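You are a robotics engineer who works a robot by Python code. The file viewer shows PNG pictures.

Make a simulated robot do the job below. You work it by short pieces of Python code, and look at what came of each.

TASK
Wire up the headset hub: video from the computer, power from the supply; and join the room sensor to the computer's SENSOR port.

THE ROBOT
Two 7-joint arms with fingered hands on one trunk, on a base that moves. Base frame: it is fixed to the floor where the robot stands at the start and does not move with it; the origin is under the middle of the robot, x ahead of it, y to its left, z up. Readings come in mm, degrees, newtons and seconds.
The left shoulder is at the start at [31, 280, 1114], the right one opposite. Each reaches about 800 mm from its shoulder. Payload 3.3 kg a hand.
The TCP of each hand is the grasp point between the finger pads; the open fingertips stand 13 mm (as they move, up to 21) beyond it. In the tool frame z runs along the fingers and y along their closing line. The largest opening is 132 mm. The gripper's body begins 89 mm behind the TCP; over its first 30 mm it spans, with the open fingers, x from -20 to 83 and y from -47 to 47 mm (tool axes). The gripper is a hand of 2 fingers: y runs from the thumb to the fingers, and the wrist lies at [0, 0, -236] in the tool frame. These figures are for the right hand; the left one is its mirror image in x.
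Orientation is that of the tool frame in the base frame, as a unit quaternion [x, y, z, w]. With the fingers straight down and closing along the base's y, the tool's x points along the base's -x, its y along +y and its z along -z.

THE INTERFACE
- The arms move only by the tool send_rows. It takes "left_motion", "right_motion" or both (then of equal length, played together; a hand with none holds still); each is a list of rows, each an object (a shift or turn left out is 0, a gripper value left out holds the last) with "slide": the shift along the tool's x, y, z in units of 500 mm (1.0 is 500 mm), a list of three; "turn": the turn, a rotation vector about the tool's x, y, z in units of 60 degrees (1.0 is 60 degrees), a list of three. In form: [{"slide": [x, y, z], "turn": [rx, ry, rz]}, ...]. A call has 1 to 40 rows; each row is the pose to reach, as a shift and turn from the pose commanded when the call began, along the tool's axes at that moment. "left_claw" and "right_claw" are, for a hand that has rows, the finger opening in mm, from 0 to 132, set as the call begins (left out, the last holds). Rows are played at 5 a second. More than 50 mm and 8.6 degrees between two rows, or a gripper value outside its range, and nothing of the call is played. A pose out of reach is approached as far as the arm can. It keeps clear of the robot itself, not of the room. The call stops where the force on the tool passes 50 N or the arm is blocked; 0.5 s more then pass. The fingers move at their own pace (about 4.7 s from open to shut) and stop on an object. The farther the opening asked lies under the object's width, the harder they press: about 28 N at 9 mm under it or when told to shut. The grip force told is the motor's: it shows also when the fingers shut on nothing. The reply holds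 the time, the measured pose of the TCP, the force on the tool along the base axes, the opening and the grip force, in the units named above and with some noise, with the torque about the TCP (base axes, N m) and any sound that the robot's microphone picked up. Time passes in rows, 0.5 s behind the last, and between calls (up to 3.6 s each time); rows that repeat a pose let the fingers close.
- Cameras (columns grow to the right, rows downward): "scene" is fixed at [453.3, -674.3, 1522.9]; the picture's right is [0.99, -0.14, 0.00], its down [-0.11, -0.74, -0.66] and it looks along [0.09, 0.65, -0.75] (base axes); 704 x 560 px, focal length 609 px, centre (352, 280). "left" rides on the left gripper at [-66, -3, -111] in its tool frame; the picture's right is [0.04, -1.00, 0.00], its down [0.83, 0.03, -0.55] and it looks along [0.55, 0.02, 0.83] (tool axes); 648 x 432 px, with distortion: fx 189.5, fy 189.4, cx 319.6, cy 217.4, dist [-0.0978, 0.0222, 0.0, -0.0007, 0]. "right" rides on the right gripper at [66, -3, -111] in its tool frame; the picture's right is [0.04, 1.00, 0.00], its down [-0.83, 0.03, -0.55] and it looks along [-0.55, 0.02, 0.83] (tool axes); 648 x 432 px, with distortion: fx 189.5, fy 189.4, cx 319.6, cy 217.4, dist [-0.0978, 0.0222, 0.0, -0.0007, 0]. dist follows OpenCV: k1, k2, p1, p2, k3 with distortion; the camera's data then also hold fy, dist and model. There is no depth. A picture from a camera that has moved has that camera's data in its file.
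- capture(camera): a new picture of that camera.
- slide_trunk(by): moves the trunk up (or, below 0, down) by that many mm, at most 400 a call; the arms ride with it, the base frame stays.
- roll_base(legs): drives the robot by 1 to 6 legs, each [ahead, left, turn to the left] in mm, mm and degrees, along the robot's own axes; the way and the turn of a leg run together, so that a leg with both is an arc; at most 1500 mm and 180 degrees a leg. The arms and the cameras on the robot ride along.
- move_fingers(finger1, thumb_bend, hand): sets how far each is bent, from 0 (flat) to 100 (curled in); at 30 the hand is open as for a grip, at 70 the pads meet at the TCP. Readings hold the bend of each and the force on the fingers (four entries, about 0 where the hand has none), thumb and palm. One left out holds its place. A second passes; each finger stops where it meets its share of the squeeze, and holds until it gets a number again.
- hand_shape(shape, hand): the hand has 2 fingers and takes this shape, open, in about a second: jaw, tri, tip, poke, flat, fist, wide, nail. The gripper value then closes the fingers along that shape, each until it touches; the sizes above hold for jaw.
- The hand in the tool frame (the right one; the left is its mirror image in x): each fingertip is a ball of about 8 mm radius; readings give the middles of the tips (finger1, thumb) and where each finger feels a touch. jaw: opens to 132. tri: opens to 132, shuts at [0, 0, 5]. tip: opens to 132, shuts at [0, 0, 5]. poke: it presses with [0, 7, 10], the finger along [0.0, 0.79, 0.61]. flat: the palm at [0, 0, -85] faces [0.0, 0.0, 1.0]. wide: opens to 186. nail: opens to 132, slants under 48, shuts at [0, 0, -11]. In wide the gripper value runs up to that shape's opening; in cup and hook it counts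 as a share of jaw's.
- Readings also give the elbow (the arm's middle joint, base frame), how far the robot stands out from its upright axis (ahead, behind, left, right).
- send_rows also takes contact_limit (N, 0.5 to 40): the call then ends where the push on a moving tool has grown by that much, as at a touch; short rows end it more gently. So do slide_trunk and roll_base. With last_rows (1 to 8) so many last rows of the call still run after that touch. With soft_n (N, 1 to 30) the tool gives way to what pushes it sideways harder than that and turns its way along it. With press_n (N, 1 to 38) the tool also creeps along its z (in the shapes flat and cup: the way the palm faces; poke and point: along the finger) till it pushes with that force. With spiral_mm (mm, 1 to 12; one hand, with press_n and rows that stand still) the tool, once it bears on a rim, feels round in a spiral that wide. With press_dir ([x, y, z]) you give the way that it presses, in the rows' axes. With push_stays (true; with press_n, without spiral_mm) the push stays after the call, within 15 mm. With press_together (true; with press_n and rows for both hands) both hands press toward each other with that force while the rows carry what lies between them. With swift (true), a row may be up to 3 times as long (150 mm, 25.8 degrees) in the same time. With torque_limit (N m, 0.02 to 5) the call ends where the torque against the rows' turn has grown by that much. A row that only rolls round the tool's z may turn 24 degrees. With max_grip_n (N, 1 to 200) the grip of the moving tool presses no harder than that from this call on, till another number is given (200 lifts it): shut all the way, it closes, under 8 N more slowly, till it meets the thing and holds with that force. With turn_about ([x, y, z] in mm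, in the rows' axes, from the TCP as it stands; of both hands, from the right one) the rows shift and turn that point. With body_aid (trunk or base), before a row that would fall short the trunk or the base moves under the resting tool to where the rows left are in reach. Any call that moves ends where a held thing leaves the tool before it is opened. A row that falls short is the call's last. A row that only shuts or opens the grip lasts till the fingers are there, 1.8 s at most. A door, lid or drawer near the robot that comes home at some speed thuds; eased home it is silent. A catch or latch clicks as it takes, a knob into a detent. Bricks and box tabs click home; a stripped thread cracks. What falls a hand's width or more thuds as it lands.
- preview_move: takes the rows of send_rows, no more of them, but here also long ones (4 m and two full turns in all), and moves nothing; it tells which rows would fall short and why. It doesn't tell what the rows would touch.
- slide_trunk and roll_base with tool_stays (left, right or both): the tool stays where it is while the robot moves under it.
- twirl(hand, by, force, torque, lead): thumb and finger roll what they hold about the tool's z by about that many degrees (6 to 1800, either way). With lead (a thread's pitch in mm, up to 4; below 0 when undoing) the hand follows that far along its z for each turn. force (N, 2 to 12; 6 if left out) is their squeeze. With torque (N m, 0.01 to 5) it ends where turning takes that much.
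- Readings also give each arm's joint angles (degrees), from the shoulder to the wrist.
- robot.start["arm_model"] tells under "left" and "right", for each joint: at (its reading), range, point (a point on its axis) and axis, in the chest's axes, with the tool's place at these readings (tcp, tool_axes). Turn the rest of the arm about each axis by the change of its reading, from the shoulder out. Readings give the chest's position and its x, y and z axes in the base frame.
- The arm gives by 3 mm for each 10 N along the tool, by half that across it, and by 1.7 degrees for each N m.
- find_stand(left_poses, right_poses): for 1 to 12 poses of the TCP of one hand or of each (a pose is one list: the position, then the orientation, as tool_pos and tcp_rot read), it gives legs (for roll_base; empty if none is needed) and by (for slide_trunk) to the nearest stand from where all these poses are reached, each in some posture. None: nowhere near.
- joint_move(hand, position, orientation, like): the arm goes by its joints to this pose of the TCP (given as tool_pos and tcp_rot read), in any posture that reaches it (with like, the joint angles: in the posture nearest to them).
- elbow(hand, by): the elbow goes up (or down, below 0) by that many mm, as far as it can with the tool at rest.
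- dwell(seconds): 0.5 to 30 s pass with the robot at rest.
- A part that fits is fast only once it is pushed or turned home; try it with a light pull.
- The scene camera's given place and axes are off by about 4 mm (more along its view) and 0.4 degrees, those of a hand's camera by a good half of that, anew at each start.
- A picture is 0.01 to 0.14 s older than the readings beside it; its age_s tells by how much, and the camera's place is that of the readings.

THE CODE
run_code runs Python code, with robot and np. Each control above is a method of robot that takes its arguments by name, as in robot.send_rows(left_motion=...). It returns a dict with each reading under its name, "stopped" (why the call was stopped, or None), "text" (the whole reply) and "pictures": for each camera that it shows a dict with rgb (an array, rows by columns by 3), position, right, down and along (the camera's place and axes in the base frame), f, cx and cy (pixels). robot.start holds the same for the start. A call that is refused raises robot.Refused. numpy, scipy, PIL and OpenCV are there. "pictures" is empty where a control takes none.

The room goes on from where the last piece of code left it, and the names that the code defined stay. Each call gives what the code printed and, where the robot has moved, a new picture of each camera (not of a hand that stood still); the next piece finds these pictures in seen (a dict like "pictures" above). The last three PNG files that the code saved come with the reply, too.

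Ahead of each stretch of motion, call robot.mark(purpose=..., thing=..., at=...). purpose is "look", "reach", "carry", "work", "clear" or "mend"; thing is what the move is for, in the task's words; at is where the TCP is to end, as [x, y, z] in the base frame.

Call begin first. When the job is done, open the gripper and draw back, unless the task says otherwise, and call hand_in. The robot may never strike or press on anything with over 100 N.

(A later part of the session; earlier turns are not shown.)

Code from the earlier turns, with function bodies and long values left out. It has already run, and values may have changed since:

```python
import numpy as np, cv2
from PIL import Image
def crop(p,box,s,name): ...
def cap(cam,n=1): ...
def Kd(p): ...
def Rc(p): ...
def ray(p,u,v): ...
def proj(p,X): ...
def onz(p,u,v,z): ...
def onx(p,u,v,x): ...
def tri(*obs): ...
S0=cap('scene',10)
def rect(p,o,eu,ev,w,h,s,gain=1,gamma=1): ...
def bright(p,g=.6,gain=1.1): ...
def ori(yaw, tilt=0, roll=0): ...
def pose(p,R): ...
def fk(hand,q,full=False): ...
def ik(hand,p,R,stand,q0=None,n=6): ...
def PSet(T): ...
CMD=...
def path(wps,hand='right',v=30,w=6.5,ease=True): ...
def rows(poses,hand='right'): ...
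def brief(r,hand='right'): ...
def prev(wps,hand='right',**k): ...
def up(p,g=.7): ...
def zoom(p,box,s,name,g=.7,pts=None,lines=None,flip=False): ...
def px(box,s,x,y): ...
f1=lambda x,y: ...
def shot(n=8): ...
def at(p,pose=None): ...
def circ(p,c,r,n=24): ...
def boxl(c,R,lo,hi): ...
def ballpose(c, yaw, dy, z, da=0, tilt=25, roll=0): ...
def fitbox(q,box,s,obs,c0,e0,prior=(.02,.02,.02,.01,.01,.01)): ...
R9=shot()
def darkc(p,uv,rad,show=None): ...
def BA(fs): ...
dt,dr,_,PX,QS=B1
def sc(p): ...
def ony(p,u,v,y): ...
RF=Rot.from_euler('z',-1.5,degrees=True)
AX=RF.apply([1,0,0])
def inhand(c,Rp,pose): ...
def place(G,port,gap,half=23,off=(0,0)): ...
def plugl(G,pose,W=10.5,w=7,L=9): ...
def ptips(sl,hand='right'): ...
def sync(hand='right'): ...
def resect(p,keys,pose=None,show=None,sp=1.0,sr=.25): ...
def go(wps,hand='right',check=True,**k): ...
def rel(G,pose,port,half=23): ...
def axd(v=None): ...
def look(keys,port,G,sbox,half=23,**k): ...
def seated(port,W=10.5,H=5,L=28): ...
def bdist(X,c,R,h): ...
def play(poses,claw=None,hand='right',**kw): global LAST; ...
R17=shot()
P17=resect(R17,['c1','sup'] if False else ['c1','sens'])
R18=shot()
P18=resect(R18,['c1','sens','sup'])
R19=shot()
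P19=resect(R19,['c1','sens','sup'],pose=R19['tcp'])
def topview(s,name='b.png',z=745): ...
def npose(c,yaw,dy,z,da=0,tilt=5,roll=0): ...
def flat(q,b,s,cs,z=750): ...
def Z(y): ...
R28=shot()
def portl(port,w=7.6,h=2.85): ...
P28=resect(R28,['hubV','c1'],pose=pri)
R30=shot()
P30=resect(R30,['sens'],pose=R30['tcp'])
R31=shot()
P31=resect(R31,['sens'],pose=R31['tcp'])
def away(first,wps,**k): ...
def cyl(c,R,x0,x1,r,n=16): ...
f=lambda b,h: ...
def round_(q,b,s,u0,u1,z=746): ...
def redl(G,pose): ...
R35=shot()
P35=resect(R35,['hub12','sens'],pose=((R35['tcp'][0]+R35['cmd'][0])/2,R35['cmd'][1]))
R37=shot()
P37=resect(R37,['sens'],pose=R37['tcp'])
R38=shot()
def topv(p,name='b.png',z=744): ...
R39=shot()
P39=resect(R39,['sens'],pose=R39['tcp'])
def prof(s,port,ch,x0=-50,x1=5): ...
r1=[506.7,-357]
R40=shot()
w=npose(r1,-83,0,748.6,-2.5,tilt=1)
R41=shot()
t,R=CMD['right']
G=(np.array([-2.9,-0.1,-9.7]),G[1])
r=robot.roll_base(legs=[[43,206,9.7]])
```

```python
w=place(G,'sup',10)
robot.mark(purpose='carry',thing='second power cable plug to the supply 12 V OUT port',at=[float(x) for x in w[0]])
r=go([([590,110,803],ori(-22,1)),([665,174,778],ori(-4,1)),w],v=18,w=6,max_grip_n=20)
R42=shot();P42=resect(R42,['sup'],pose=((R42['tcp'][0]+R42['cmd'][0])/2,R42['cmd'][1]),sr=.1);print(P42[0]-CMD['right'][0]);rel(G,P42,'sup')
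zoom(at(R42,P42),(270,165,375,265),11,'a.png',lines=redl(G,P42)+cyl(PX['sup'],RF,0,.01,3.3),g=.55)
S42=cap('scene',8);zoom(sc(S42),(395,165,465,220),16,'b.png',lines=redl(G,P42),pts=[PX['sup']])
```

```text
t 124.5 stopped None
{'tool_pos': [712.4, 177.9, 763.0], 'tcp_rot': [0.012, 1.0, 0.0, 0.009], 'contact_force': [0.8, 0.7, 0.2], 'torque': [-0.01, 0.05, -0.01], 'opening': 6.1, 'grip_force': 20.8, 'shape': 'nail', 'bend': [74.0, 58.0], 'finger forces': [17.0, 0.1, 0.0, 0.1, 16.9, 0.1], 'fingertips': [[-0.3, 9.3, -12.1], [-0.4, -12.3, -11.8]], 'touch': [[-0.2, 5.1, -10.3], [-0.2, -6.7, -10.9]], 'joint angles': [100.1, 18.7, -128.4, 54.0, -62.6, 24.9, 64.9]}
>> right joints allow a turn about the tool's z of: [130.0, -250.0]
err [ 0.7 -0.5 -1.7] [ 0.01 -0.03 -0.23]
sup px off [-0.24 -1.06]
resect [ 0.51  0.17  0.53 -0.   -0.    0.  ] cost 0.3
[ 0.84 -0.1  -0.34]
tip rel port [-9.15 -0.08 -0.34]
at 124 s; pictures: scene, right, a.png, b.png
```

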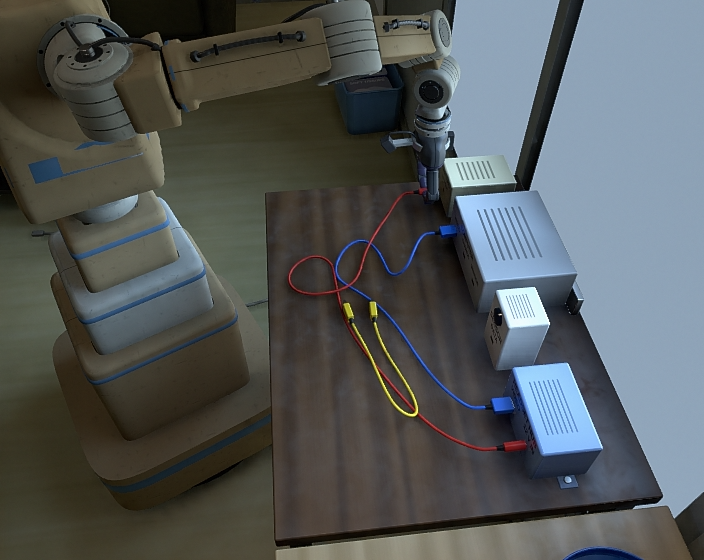

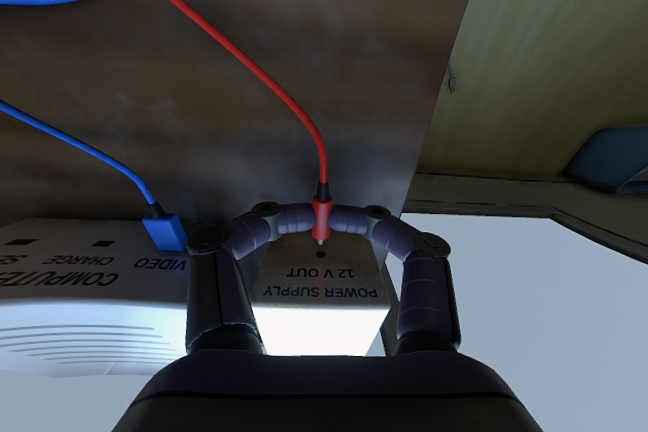

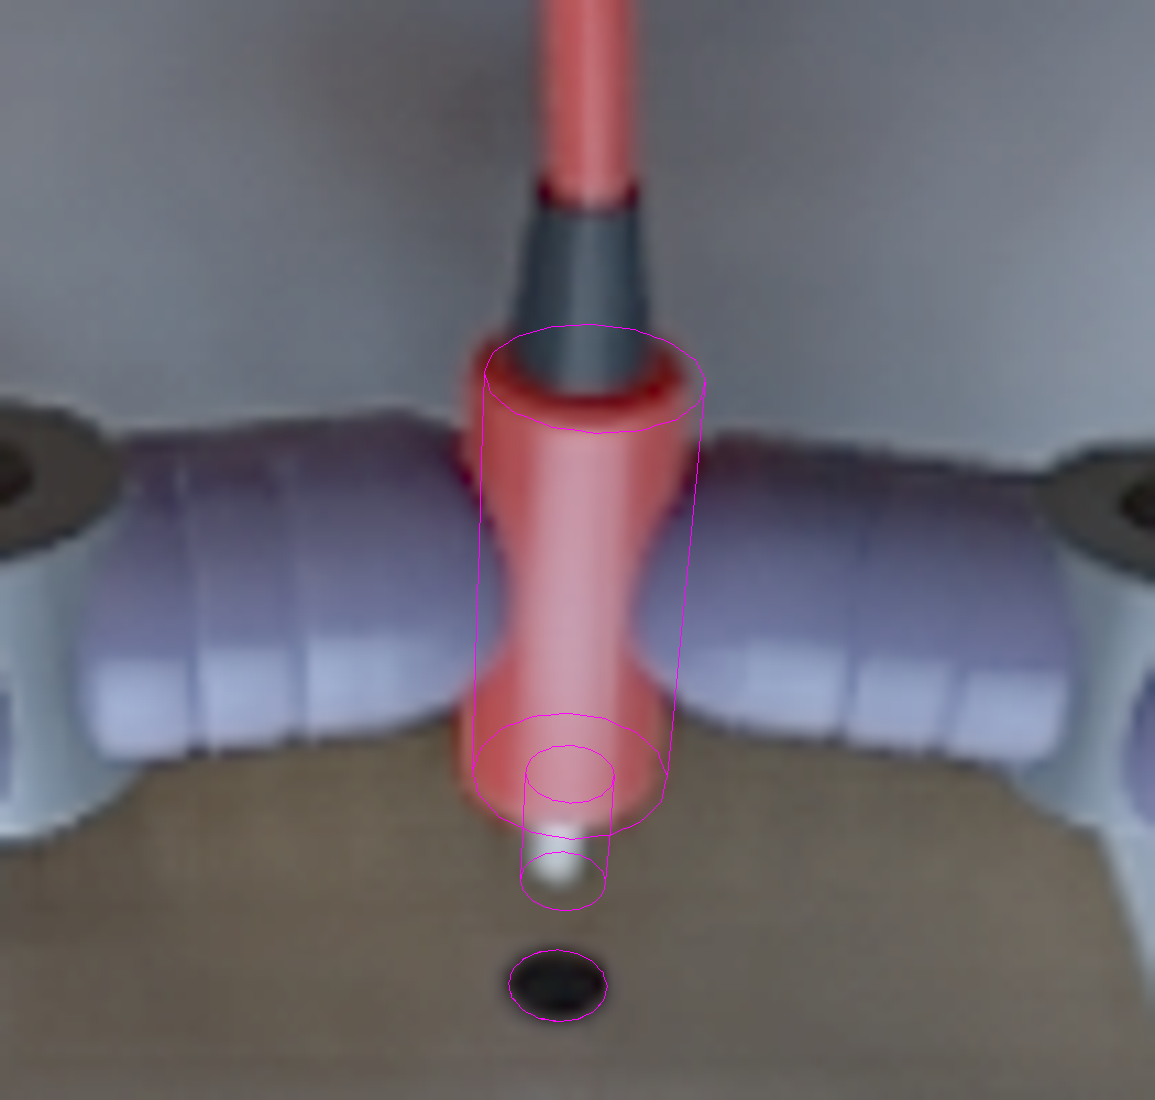

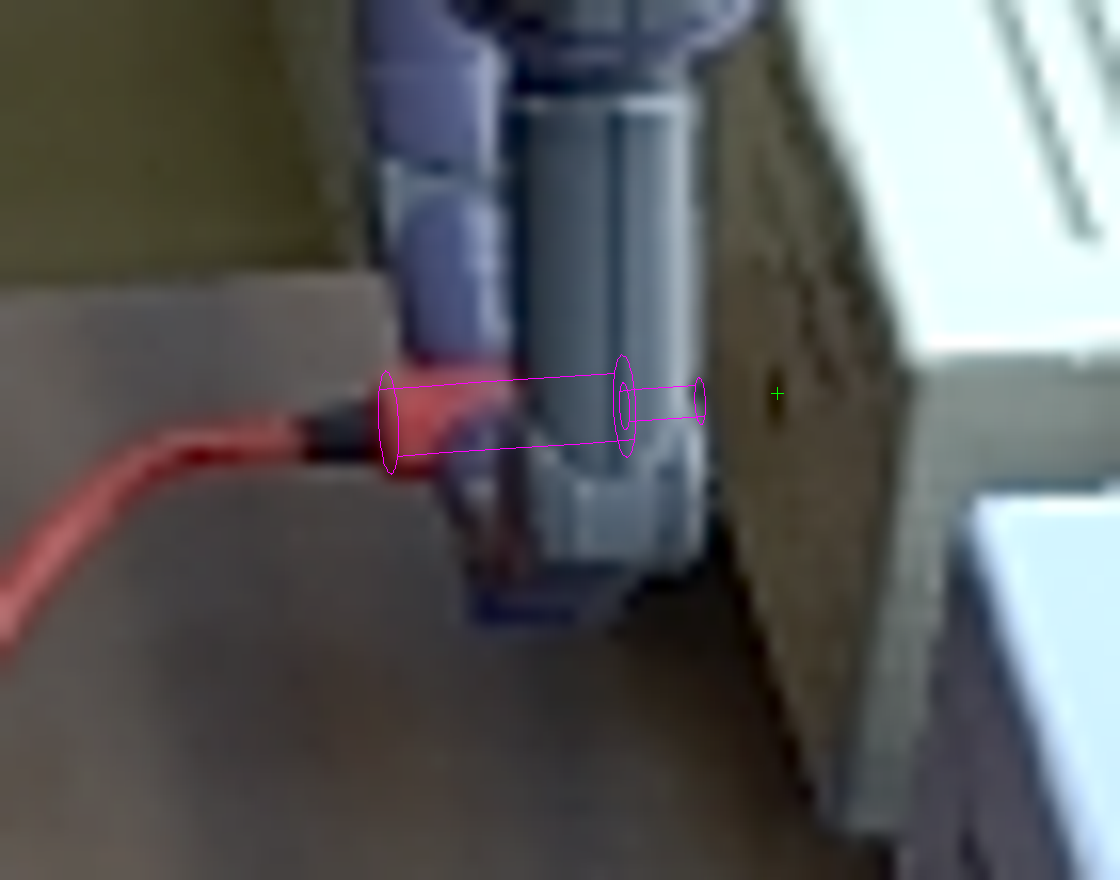

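```python
CMD['right']=(P42[0],CMD['right'][1])
G=(G[0]+[0,-0.55,0],G[1])
robot.mark(purpose='work',thing='second power cable plug into the supply 12 V OUT port',at=[float(x) for x in place(G,'sup',-9)[0]])
ps=[place(G,'sup',g) for g in (6.5,4,2,.5,-.7,-2,-3.2,-4.5)]
r=play(ps,contact_limit=4.5)
R43=shot();rel(G,R43['tcp'],'sup')
zoom(R43,(280,180,365,270),12,'a.png',g=.5)
```

```text
t 126.9 stopped stopped in row 8 (right hand): the force on the tool changed by as much as was asked; the commanded pose now lies on the row's line, as far along as the tool got
{'tool_pos': [725.3, 180.0, 764.6], 'tcp_rot': [0.009, 1.0, 0.001, 0.008], 'contact_force': [-2.3, -2.1, 0.0], 'torque': [0.01, 0.02, -0.06], 'opening': 6.0, 'grip_force': 19.5, 'shape': 'nail', 'bend': [74.0, 58.0], 'finger forces': [16.2, 0.1, 0.0, 0.1, 17.9, 0.1], 'fingertips': [[-0.3, 9.3, -12.1], [-0.4, -12.3, -11.8]], 'touch': [[-0.1, 5.4, -11.0], [-0.5, -7.7, -10.5]], 'joint angles': [98.7, 15.3, -131.6, 45.8, -62.0, 30.0, 61.5]}
>> right joints allow a turn about the tool's z of: [140.0, -240.0]
>> stopped in row 8 (right hand): the force on the tool changed by as much as was asked; the commanded pose now lies on the row's line, as far along as the tool got
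err [-0.9  1.4 -0.1] [0.12 0.08 0.11]
tip rel port [ 3.55  1.39 -0.18]
at 127 s; pictures: scene, right, a.png
```

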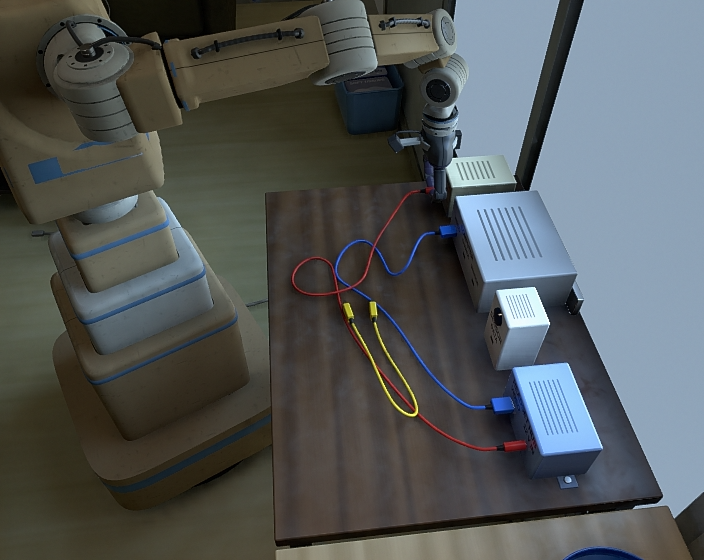

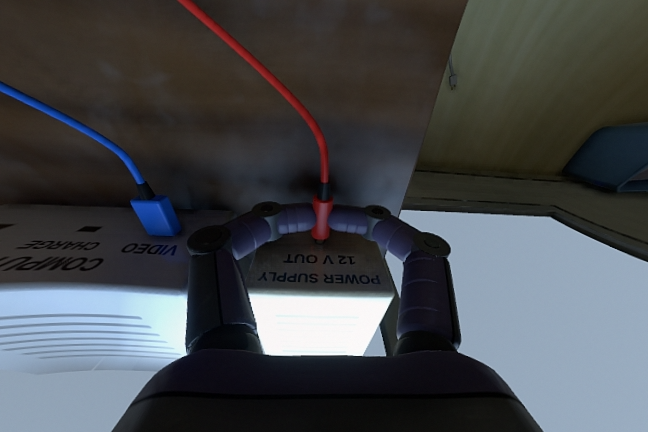

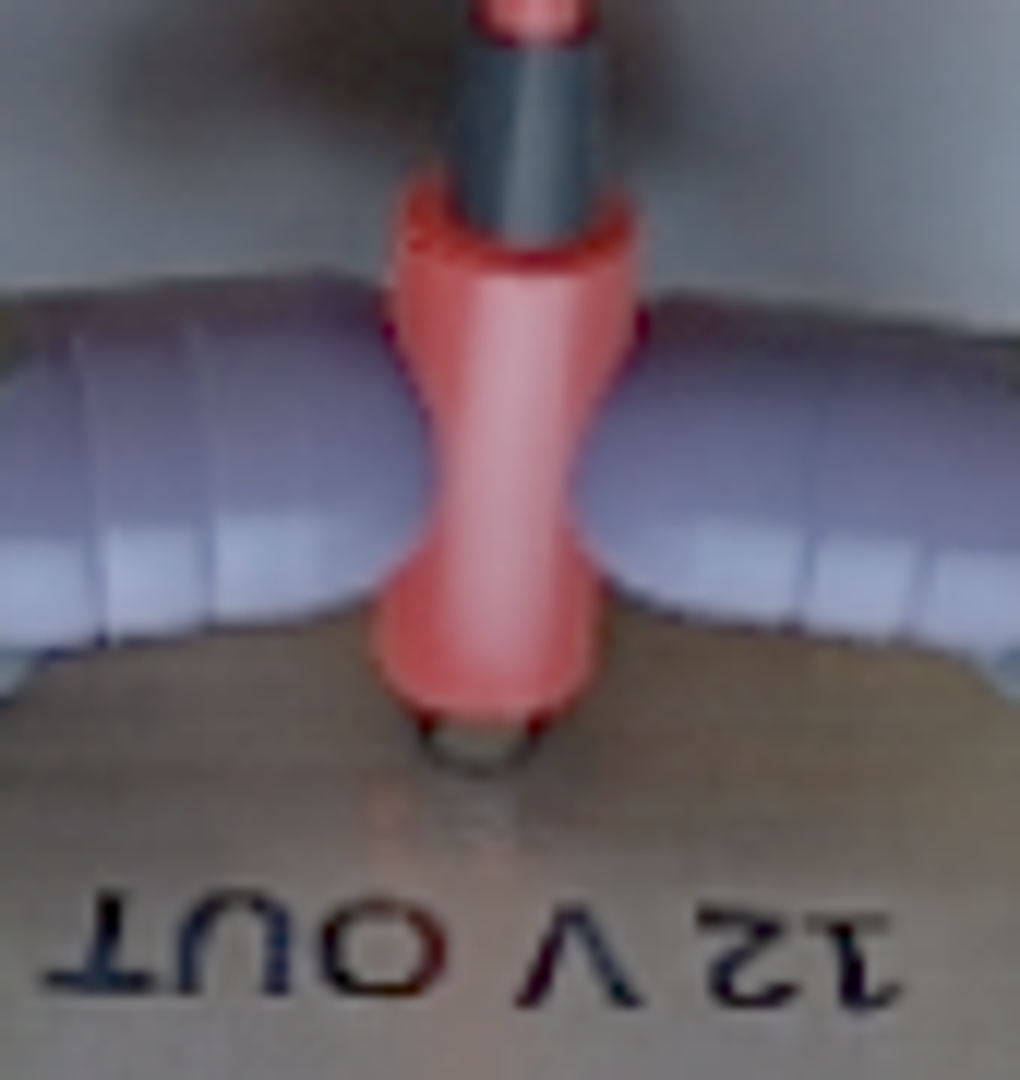

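```python
CMD['right']=(CMD['right'][0],ps[-1][1])
r=go([],hold=7,press_n=18,press_dir=axd())
A=shot()
assert 'snap' in r['text']
CMD['right']=(CMD['right'][0]+AX*2.6,ps[-1][1]);t,R=CMD['right']
robot.mark(purpose='work',thing='second power cable plug (light pull to check)',at=[float(x) for x in t-AX*6])
r=play([(t-AX*2.3,R),(t-AX*4.3,R)])
B=shot()
r=go([],hold=4,press_n=2.5,press_dir=axd(-AX))
C=shot()
Image.fromarray(np.hstack([np.array(zoom(p,(305,180,340,270),14,None,g=.5)) for p in (A,B,C)])).save('a.png')
```

```text
t 128.7 stopped None
{'tool_pos': [732.5, 180.4, 763.8], 'tcp_rot': [0.009, 1.0, 0.0, 0.006], 'contact_force': [-17.3, -2.4, 0.9], 'mean force': [-10.4, -1.57, 0.48], 'torque': [0.06, -0.19, -0.09], 'opening': 6.0, 'grip_force': 20.5, 'shape': 'nail', 'bend': [74.0, 58.0], 'finger forces': [16.0, 0.0, 0.0, 0.0, 19.4, 0.0], 'fingertips': [[-0.3, 9.3, -12.1], [-0.4, -12.3, -11.8]], 'touch': [[0.4, 4.9, -11.0], [0.0, -7.2, -11.1]], 'joint angles': [96.8, 11.4, -136.6, 37.1, -60.9, 36.9, 59.2]}
>> right joints allow a turn about the tool's z of: [120.0, -240.0]
>> heard: snap
err [ 7.2  0.4 -0.8] [0.01 0.31 0.11]
t 129.3 stopped None
{'tool_pos': [732.6, 179.6, 763.4], 'tcp_rot': [0.009, 1.0, 0.0, 0.009], 'contact_force': [-7.7, -2.6, -0.4], 'torque': [0.03, -0.11, -0.01], 'opening': 5.9, 'grip_force': 20.3, 'shape': 'nail', 'bend': [74.0, 58.0], 'finger forces': [15.9, 0.1, 0.0, 0.0, 18.4, 0.0], 'fingertips': [[-0.3, 9.3, -12.1], [-0.4, -12.3, -11.8]], 'touch': [[-0.2, 3.9, -10.0], [-0.5, -7.6, -11.5]], 'joint angles': [97.5, 12.7, -134.5, 39.7, -61.5, 34.3, 59.6]}
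>> right joints allow a turn about the tool's z of: [130.0, -240.0]
err [ 1.8 -0.8 -0.4] [ 0.01 -0.03  0.11]
t 130.5 stopped None
{'tool_pos': [730.2, 178.9, 767.1], 'tcp_rot': [0.008, 1.0, 0.001, 0.009], 'contact_force': [5.8, -1.7, -1.5], 'mean force': [3.17, -0.62, -1.59], 'torque': [0.07, 0.02, 0.03], 'opening': 5.2, 'grip_force': 19.5, 'shape': 'nail', 'bend': [74.0, 58.0], 'finger forces': [16.0, 0.0, 0.1, 0.1, 16.5, 0.0], 'fingertips': [[-0.3, 9.3, -12.1], [-0.4, -12.3, -11.8]], 'touch': [[-0.4, 4.9, -10.9], [1.0, -7.0, -11.9]], 'joint angles': [98.3, 14.2, -132.7, 42.8, -62.0, 31.8, 60.1]}
>> right joints allow a turn about the tool's z of: [130.0, -240.0]
err [-0.6 -1.5  3.3] [ 0.12 -0.03  0.23]
at 130 s; pictures: scene, right, a.png
```

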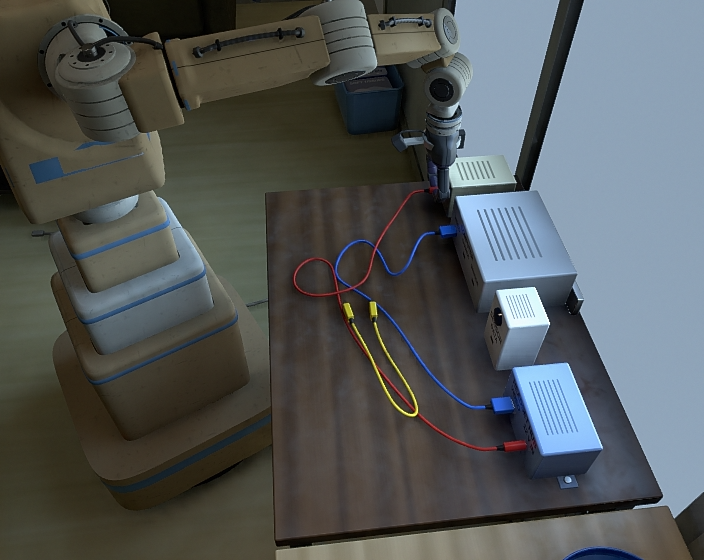

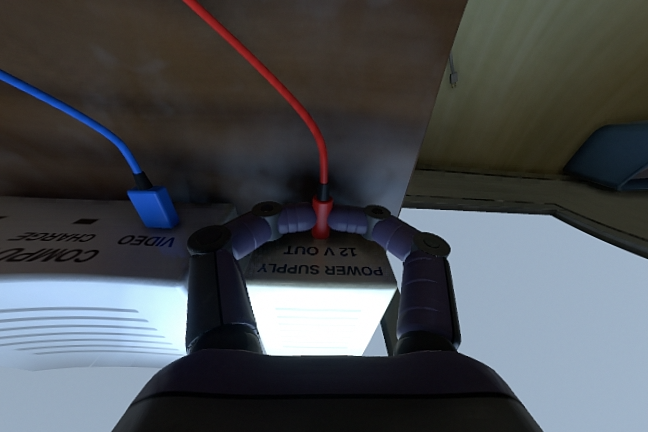

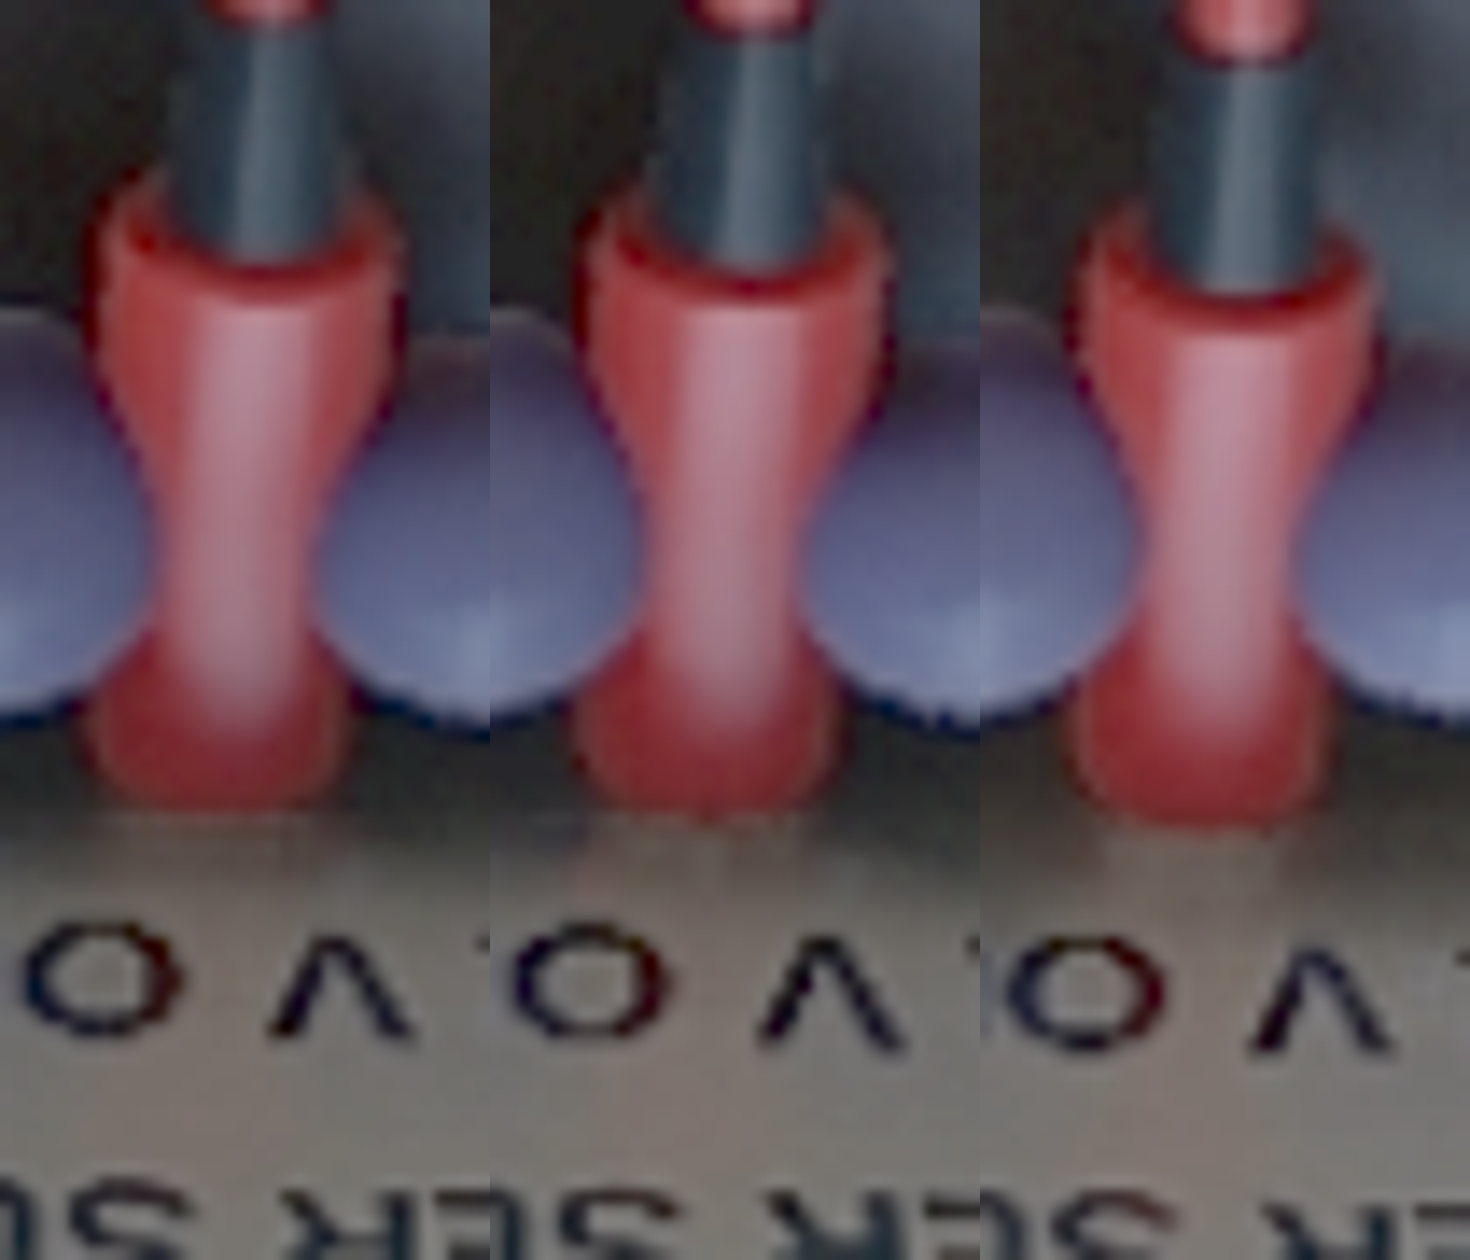

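```python
CMD['right']=sync();t,R=CMD['right'];print(t)
robot.mark(purpose='clear',thing='second power cable plug',at=[float(x) for x in t+[-7,0,24]])
r=play([(t+[1.5,0,-.5],R),(t+[1.5,0,-.5],R),(t+[1.5,0,0],R),(t+[1,0,4],R),(t+[-2,0,13],R),(t+[-7,0,24],R)],claw=24)
R44=shot()
def face(p,P,port):
    return rect(at(p,P),PX[port]+RF.apply([0,25,32]),RF.apply([0,-1,0]),(0,0,-1),50,42,9,1.2,.5)
ims=[face(R35,P35,'hub12'),face(R37,P37,'hub12'),face(R39,P39,'hub12'),face(R42,P42,'sup'),face(A,A['tcp'],'sup'),face(R44,R44['tcp'],'sup')]
Image.fromarray(np.vstack([np.hstack(ims[:3]),np.hstack(ims[3:])])).save('a.png')
S44=cap('scene',8);topview(S44,z=748)
```

```text
sync 15 res 0.43 vs measured [-2.41 -0.09 -1.33] [-0.22 -0.11 -0.1 ]
[727.79 178.81 765.77]
t 132.7 stopped None
{'tool_pos': [721.8, 179.4, 788.7], 'tcp_rot': [0.007, 1.0, 0.001, 0.009], 'contact_force': [0.5, 1.1, 0.2], 'torque': [0.0, 0.01, -0.01], 'opening': 24.2, 'grip_force': 0.1, 'shape': 'nail', 'bend': [68.0, 52.0], 'finger forces': [0.0, 0.0, 0.0, 0.1, 0.0, 0.0], 'fingertips': [[-0.2, 20.1, -11.2], [0.3, -21.1, -11.5]], 'joint angles': [100.4, 17.1, -124.6, 46.8, -69.2, 26.0, 57.6]}
>> right joints allow a turn about the tool's z of: [130.0, -240.0]
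err [ 1.   0.6 -1.1] [0.22 0.11 0.21]
at 133 s; pictures: scene, right, a.png, b.png
```

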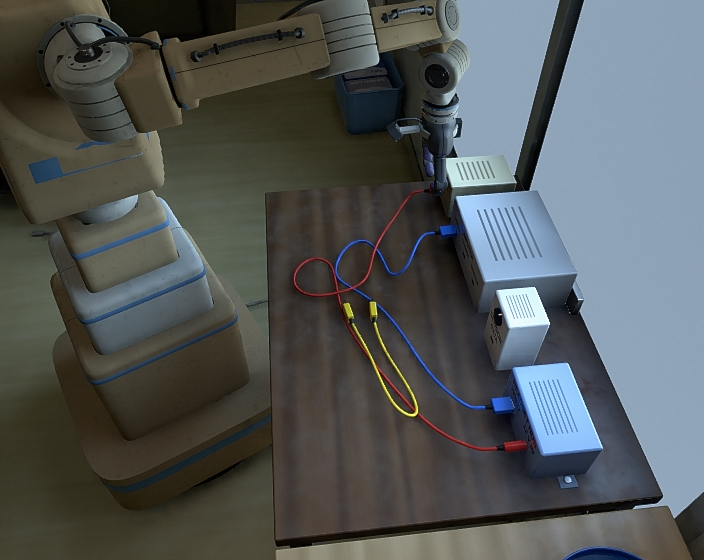

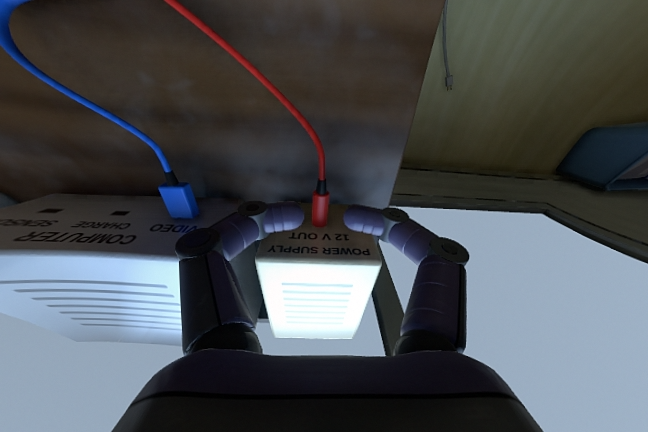

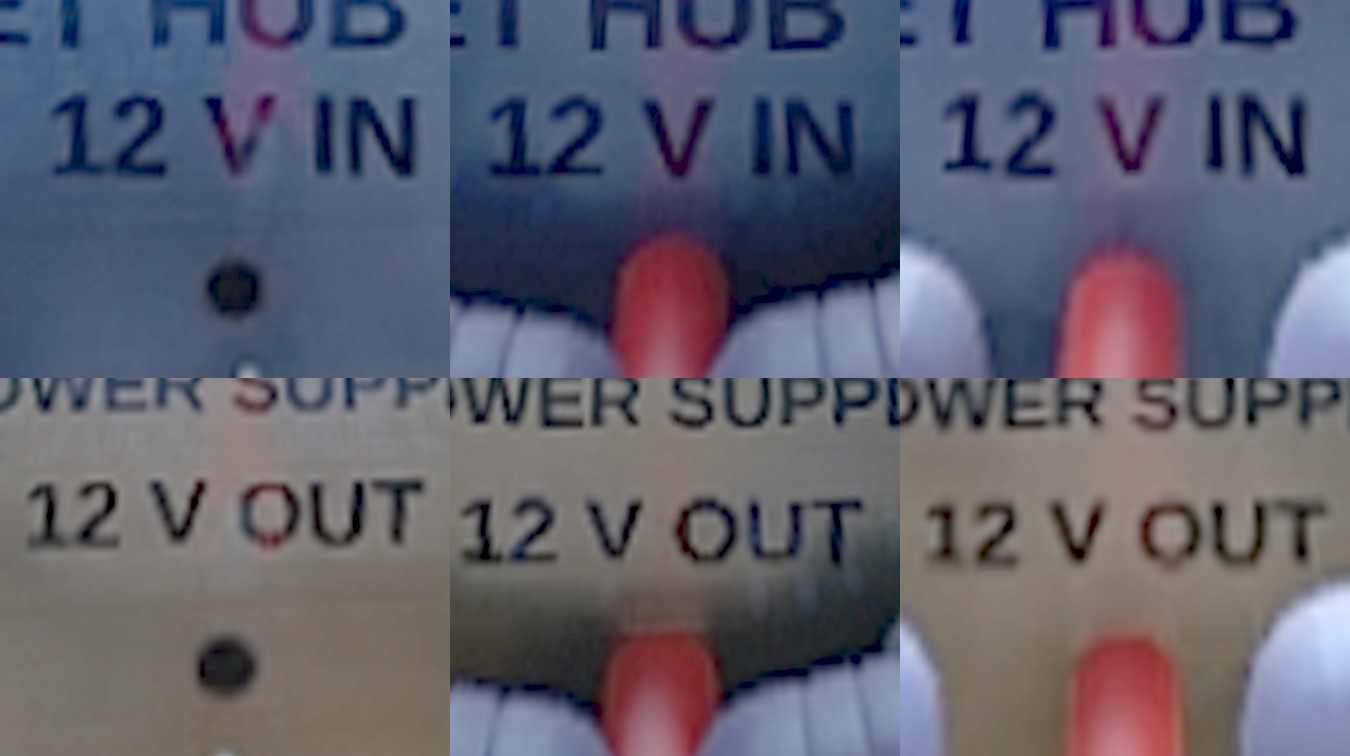

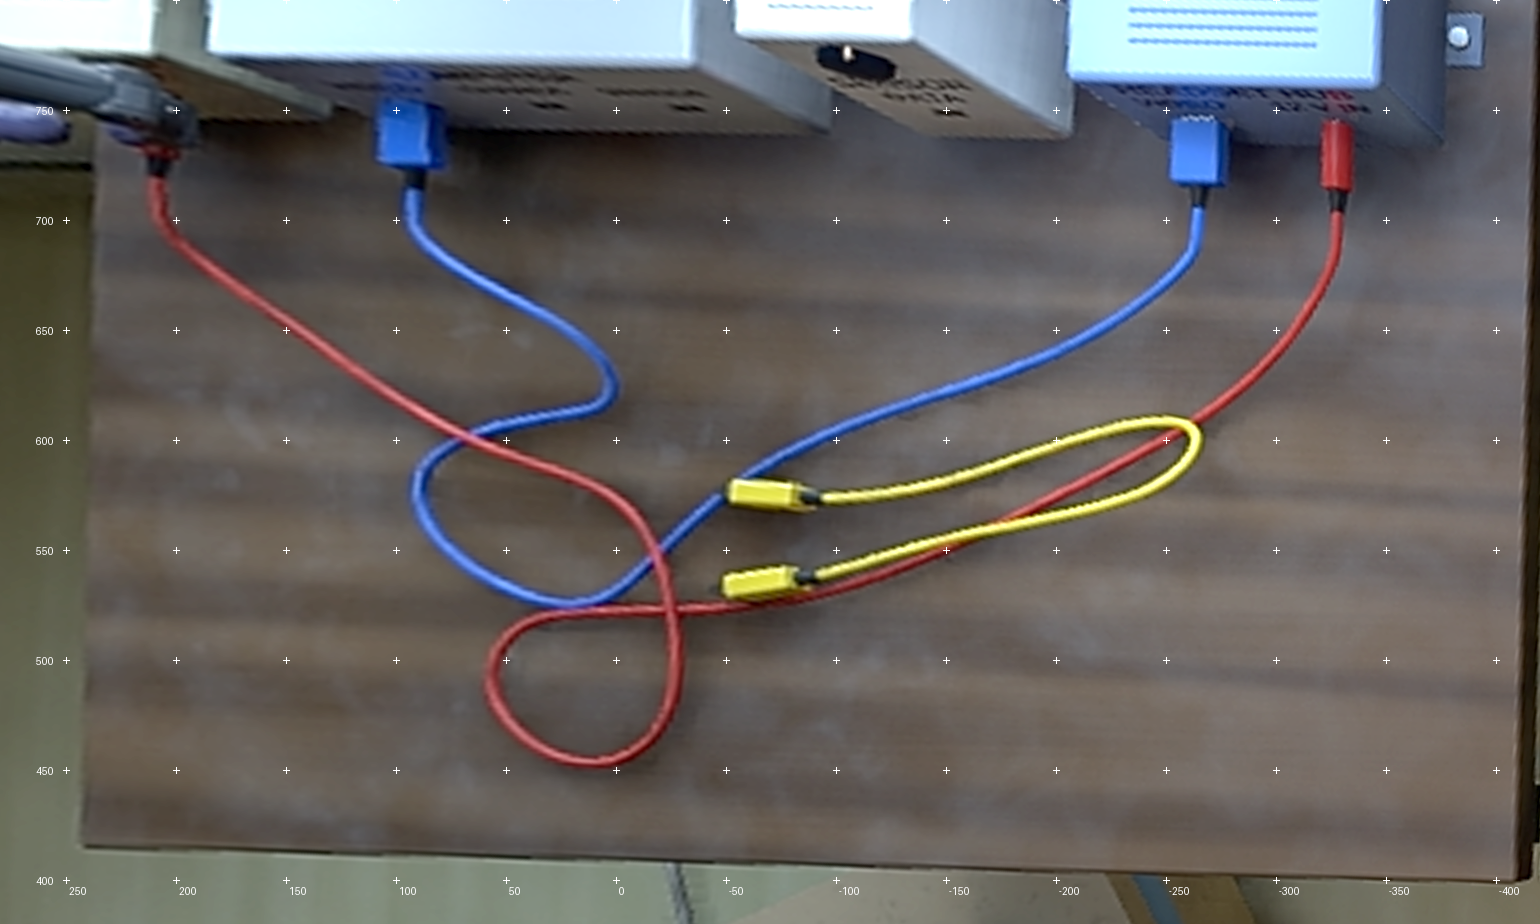

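```python
ims=[face(R28,P28,'hubV'),face(R30,P30,'hubV'),face(R31,P31,'hubV'),face(R38,R38['tcp'],'hub12'),face(R9,R9['cmd'],'c3'),face(R17,P17,'c3'),face(R18,P18,'c3'),face(R19,P19,'c3'),face(R42,P42,'c3'),face(C,C['tcp'],'c3'),face(R44,R44['tcp'],'c3'),face(C,C['tcp'],'sup')]
Image.fromarray(np.vstack([np.hstack(ims[i:i+4]) for i in (0,4,8)])).save('a.png')
zoom(R40,(580,215,648,275),14,'b.png',g=.5)
zoom(S44,(485,385,545,465),14,'c.png',g=.6)
```

```text
at 133 s; pictures: a.png, b.png, c.png
```

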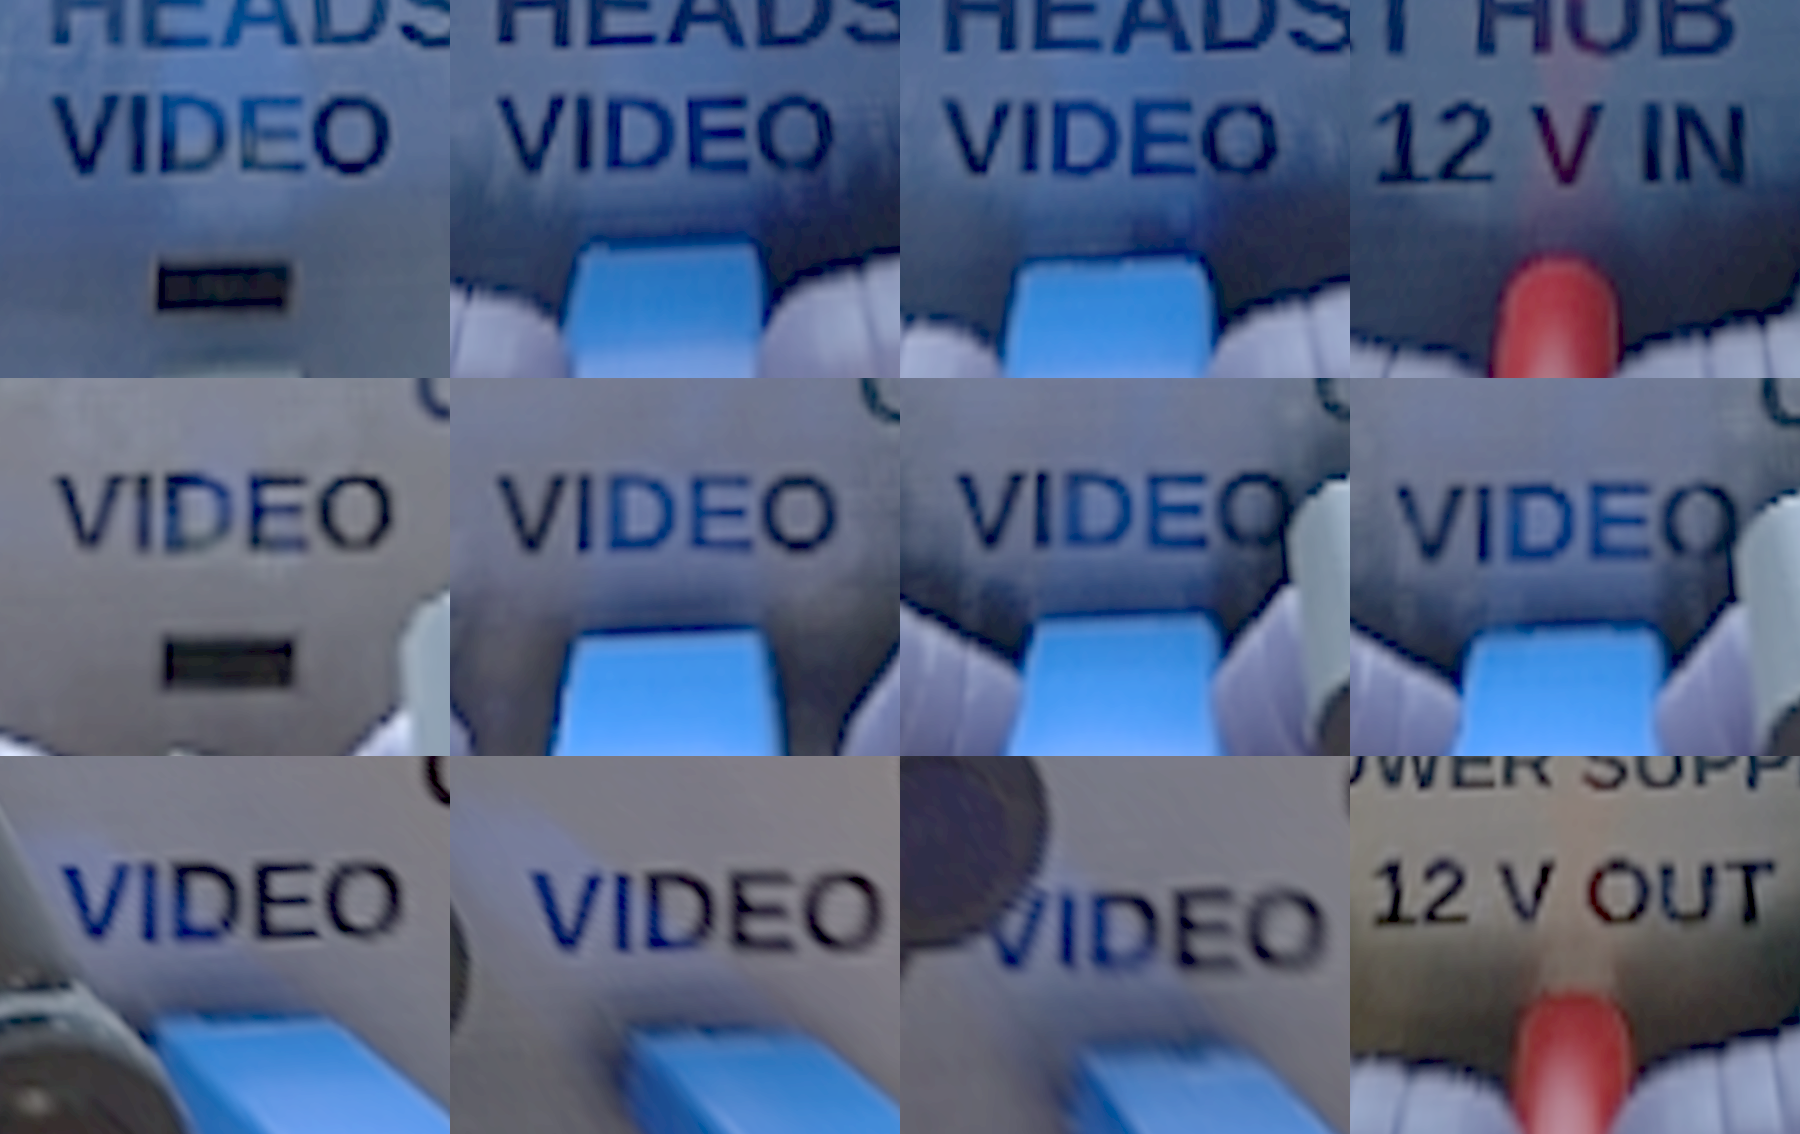

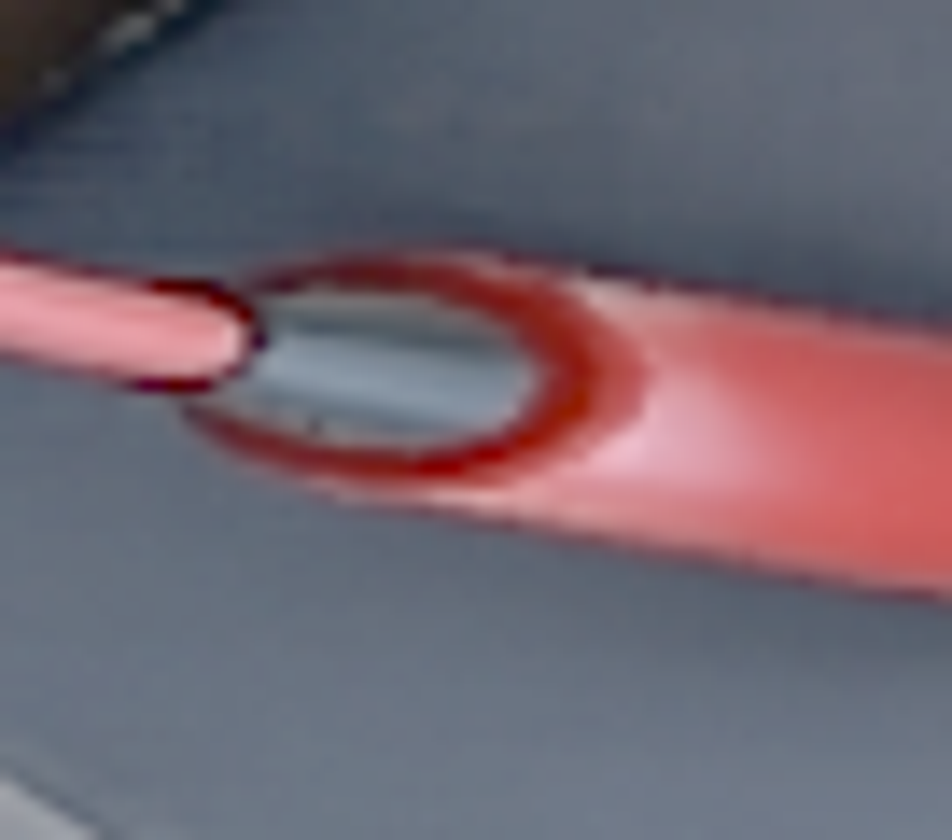

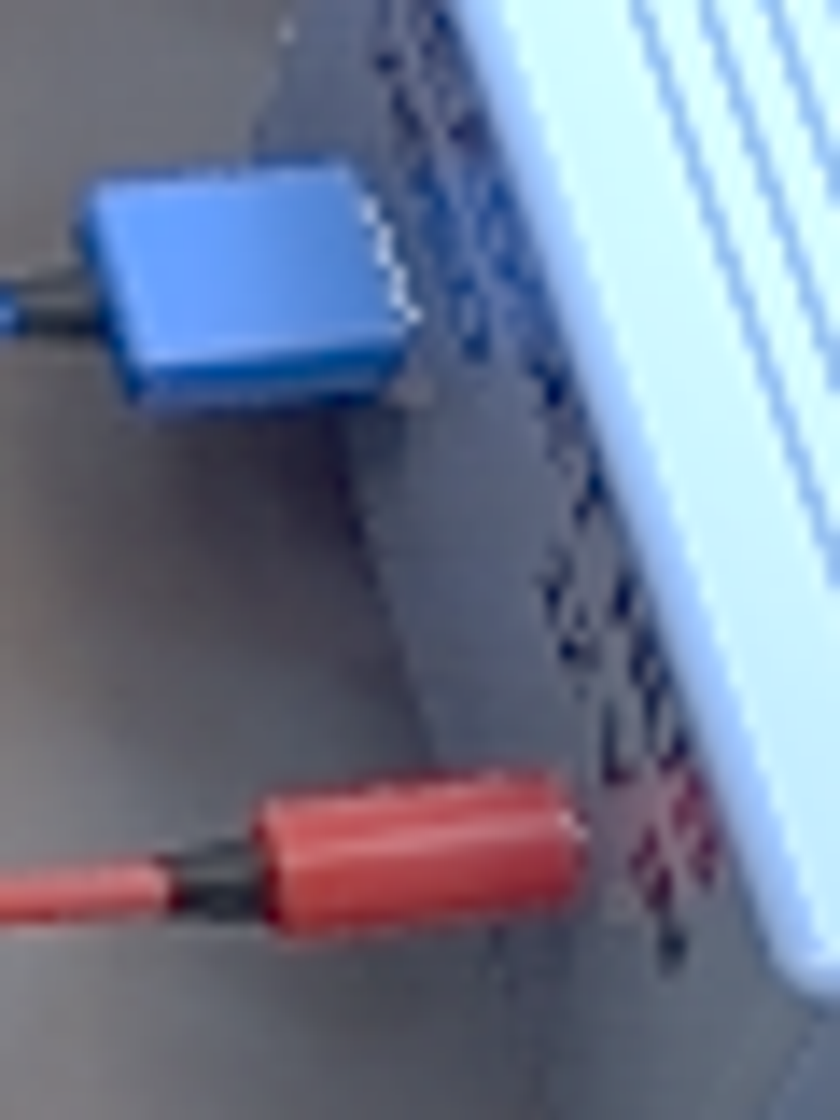

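```python
def junc(s,port):
    q=sc(s);o=darkc(sc(S0),proj(q,PX[port])[0],4);X=onz(q,*o,774.5)
    xs=np.arange(-48,-29,.25);v=s['rgb'].astype(np.float32).mean(2);out=[]
    for dy in (-2,-1,0,1,2):
        uv=proj(q,[X+RF.apply([x,dy,0]) for x in xs]).astype(np.float32);out.append(cv2.remap(v,uv[None,:,0],uv[None,:,1],cv2.INTER_LINEAR)[0])
    v=np.mean(out,0);th=(v[12:24].mean()+v[48:64].mean())/2;i=np.argmax((v<th)&(xs>-42));return X,round(float(np.interp(th,[v[i],v[i-1]],[xs[i],xs[i-1]])),2),v[::4].round(0)
for k in ('hub12','sup','hubV'): print(k,junc(S44,k))
for p,P,k in ((R39,P39,'hub12'),(R44,R44['tcp'],'sup'),(R37,P37,'hub12'),(A,A['tcp'],'sup')): print(k,RF.inv().apply(P[0]-PX[k]))
Image.fromarray(np.hstack([np.array(zoom(p,(305,170,345,260),12,None,g=.5)) for p in (R39,R44,R37,A)])).save('a.png')
a=rect(sc(S44),(620,-20,757),(0,-1,0),(-1,0,0),110,120,9,1.2,.7);Image.fromarray(a).save('b.png')
```

```text
hub12 (array([ 734.44, -339.84,  774.5 ]), -39.27, array([72., 72., 70., 72., 72., 70., 71., 70., 64., 42., 25., 24., 25., 27., 27., 27., 25., 23., 23.], dtype=float32))
sup (array([747.19, 177.11, 774.5 ]), -37.0, array([56., 54., 53., 52., 51., 50., 47., 47., 47., 48., 46., 30., 13.,  9.,  7.,  8.,  9.,  9.,  8.], dtype=float32))
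hubV (array([ 735.92, -279.65,  774.5 ]), -38.88, array([101., 101., 100., 100.,  99.,  99., 100., 100.,  99.,  68.,  35.,  28.,  27.,  27.,  27.,  27.,  27.,  27.,  27.], dtype=float32))
hub12 [-27.63  -2.46  14.05]
sup [-25.69   1.3   14.21]
hub12 [-14.69  -0.14 -11.16]
sup [-15.01   2.58 -10.69]
at 133 s; pictures: a.png, b.png
```

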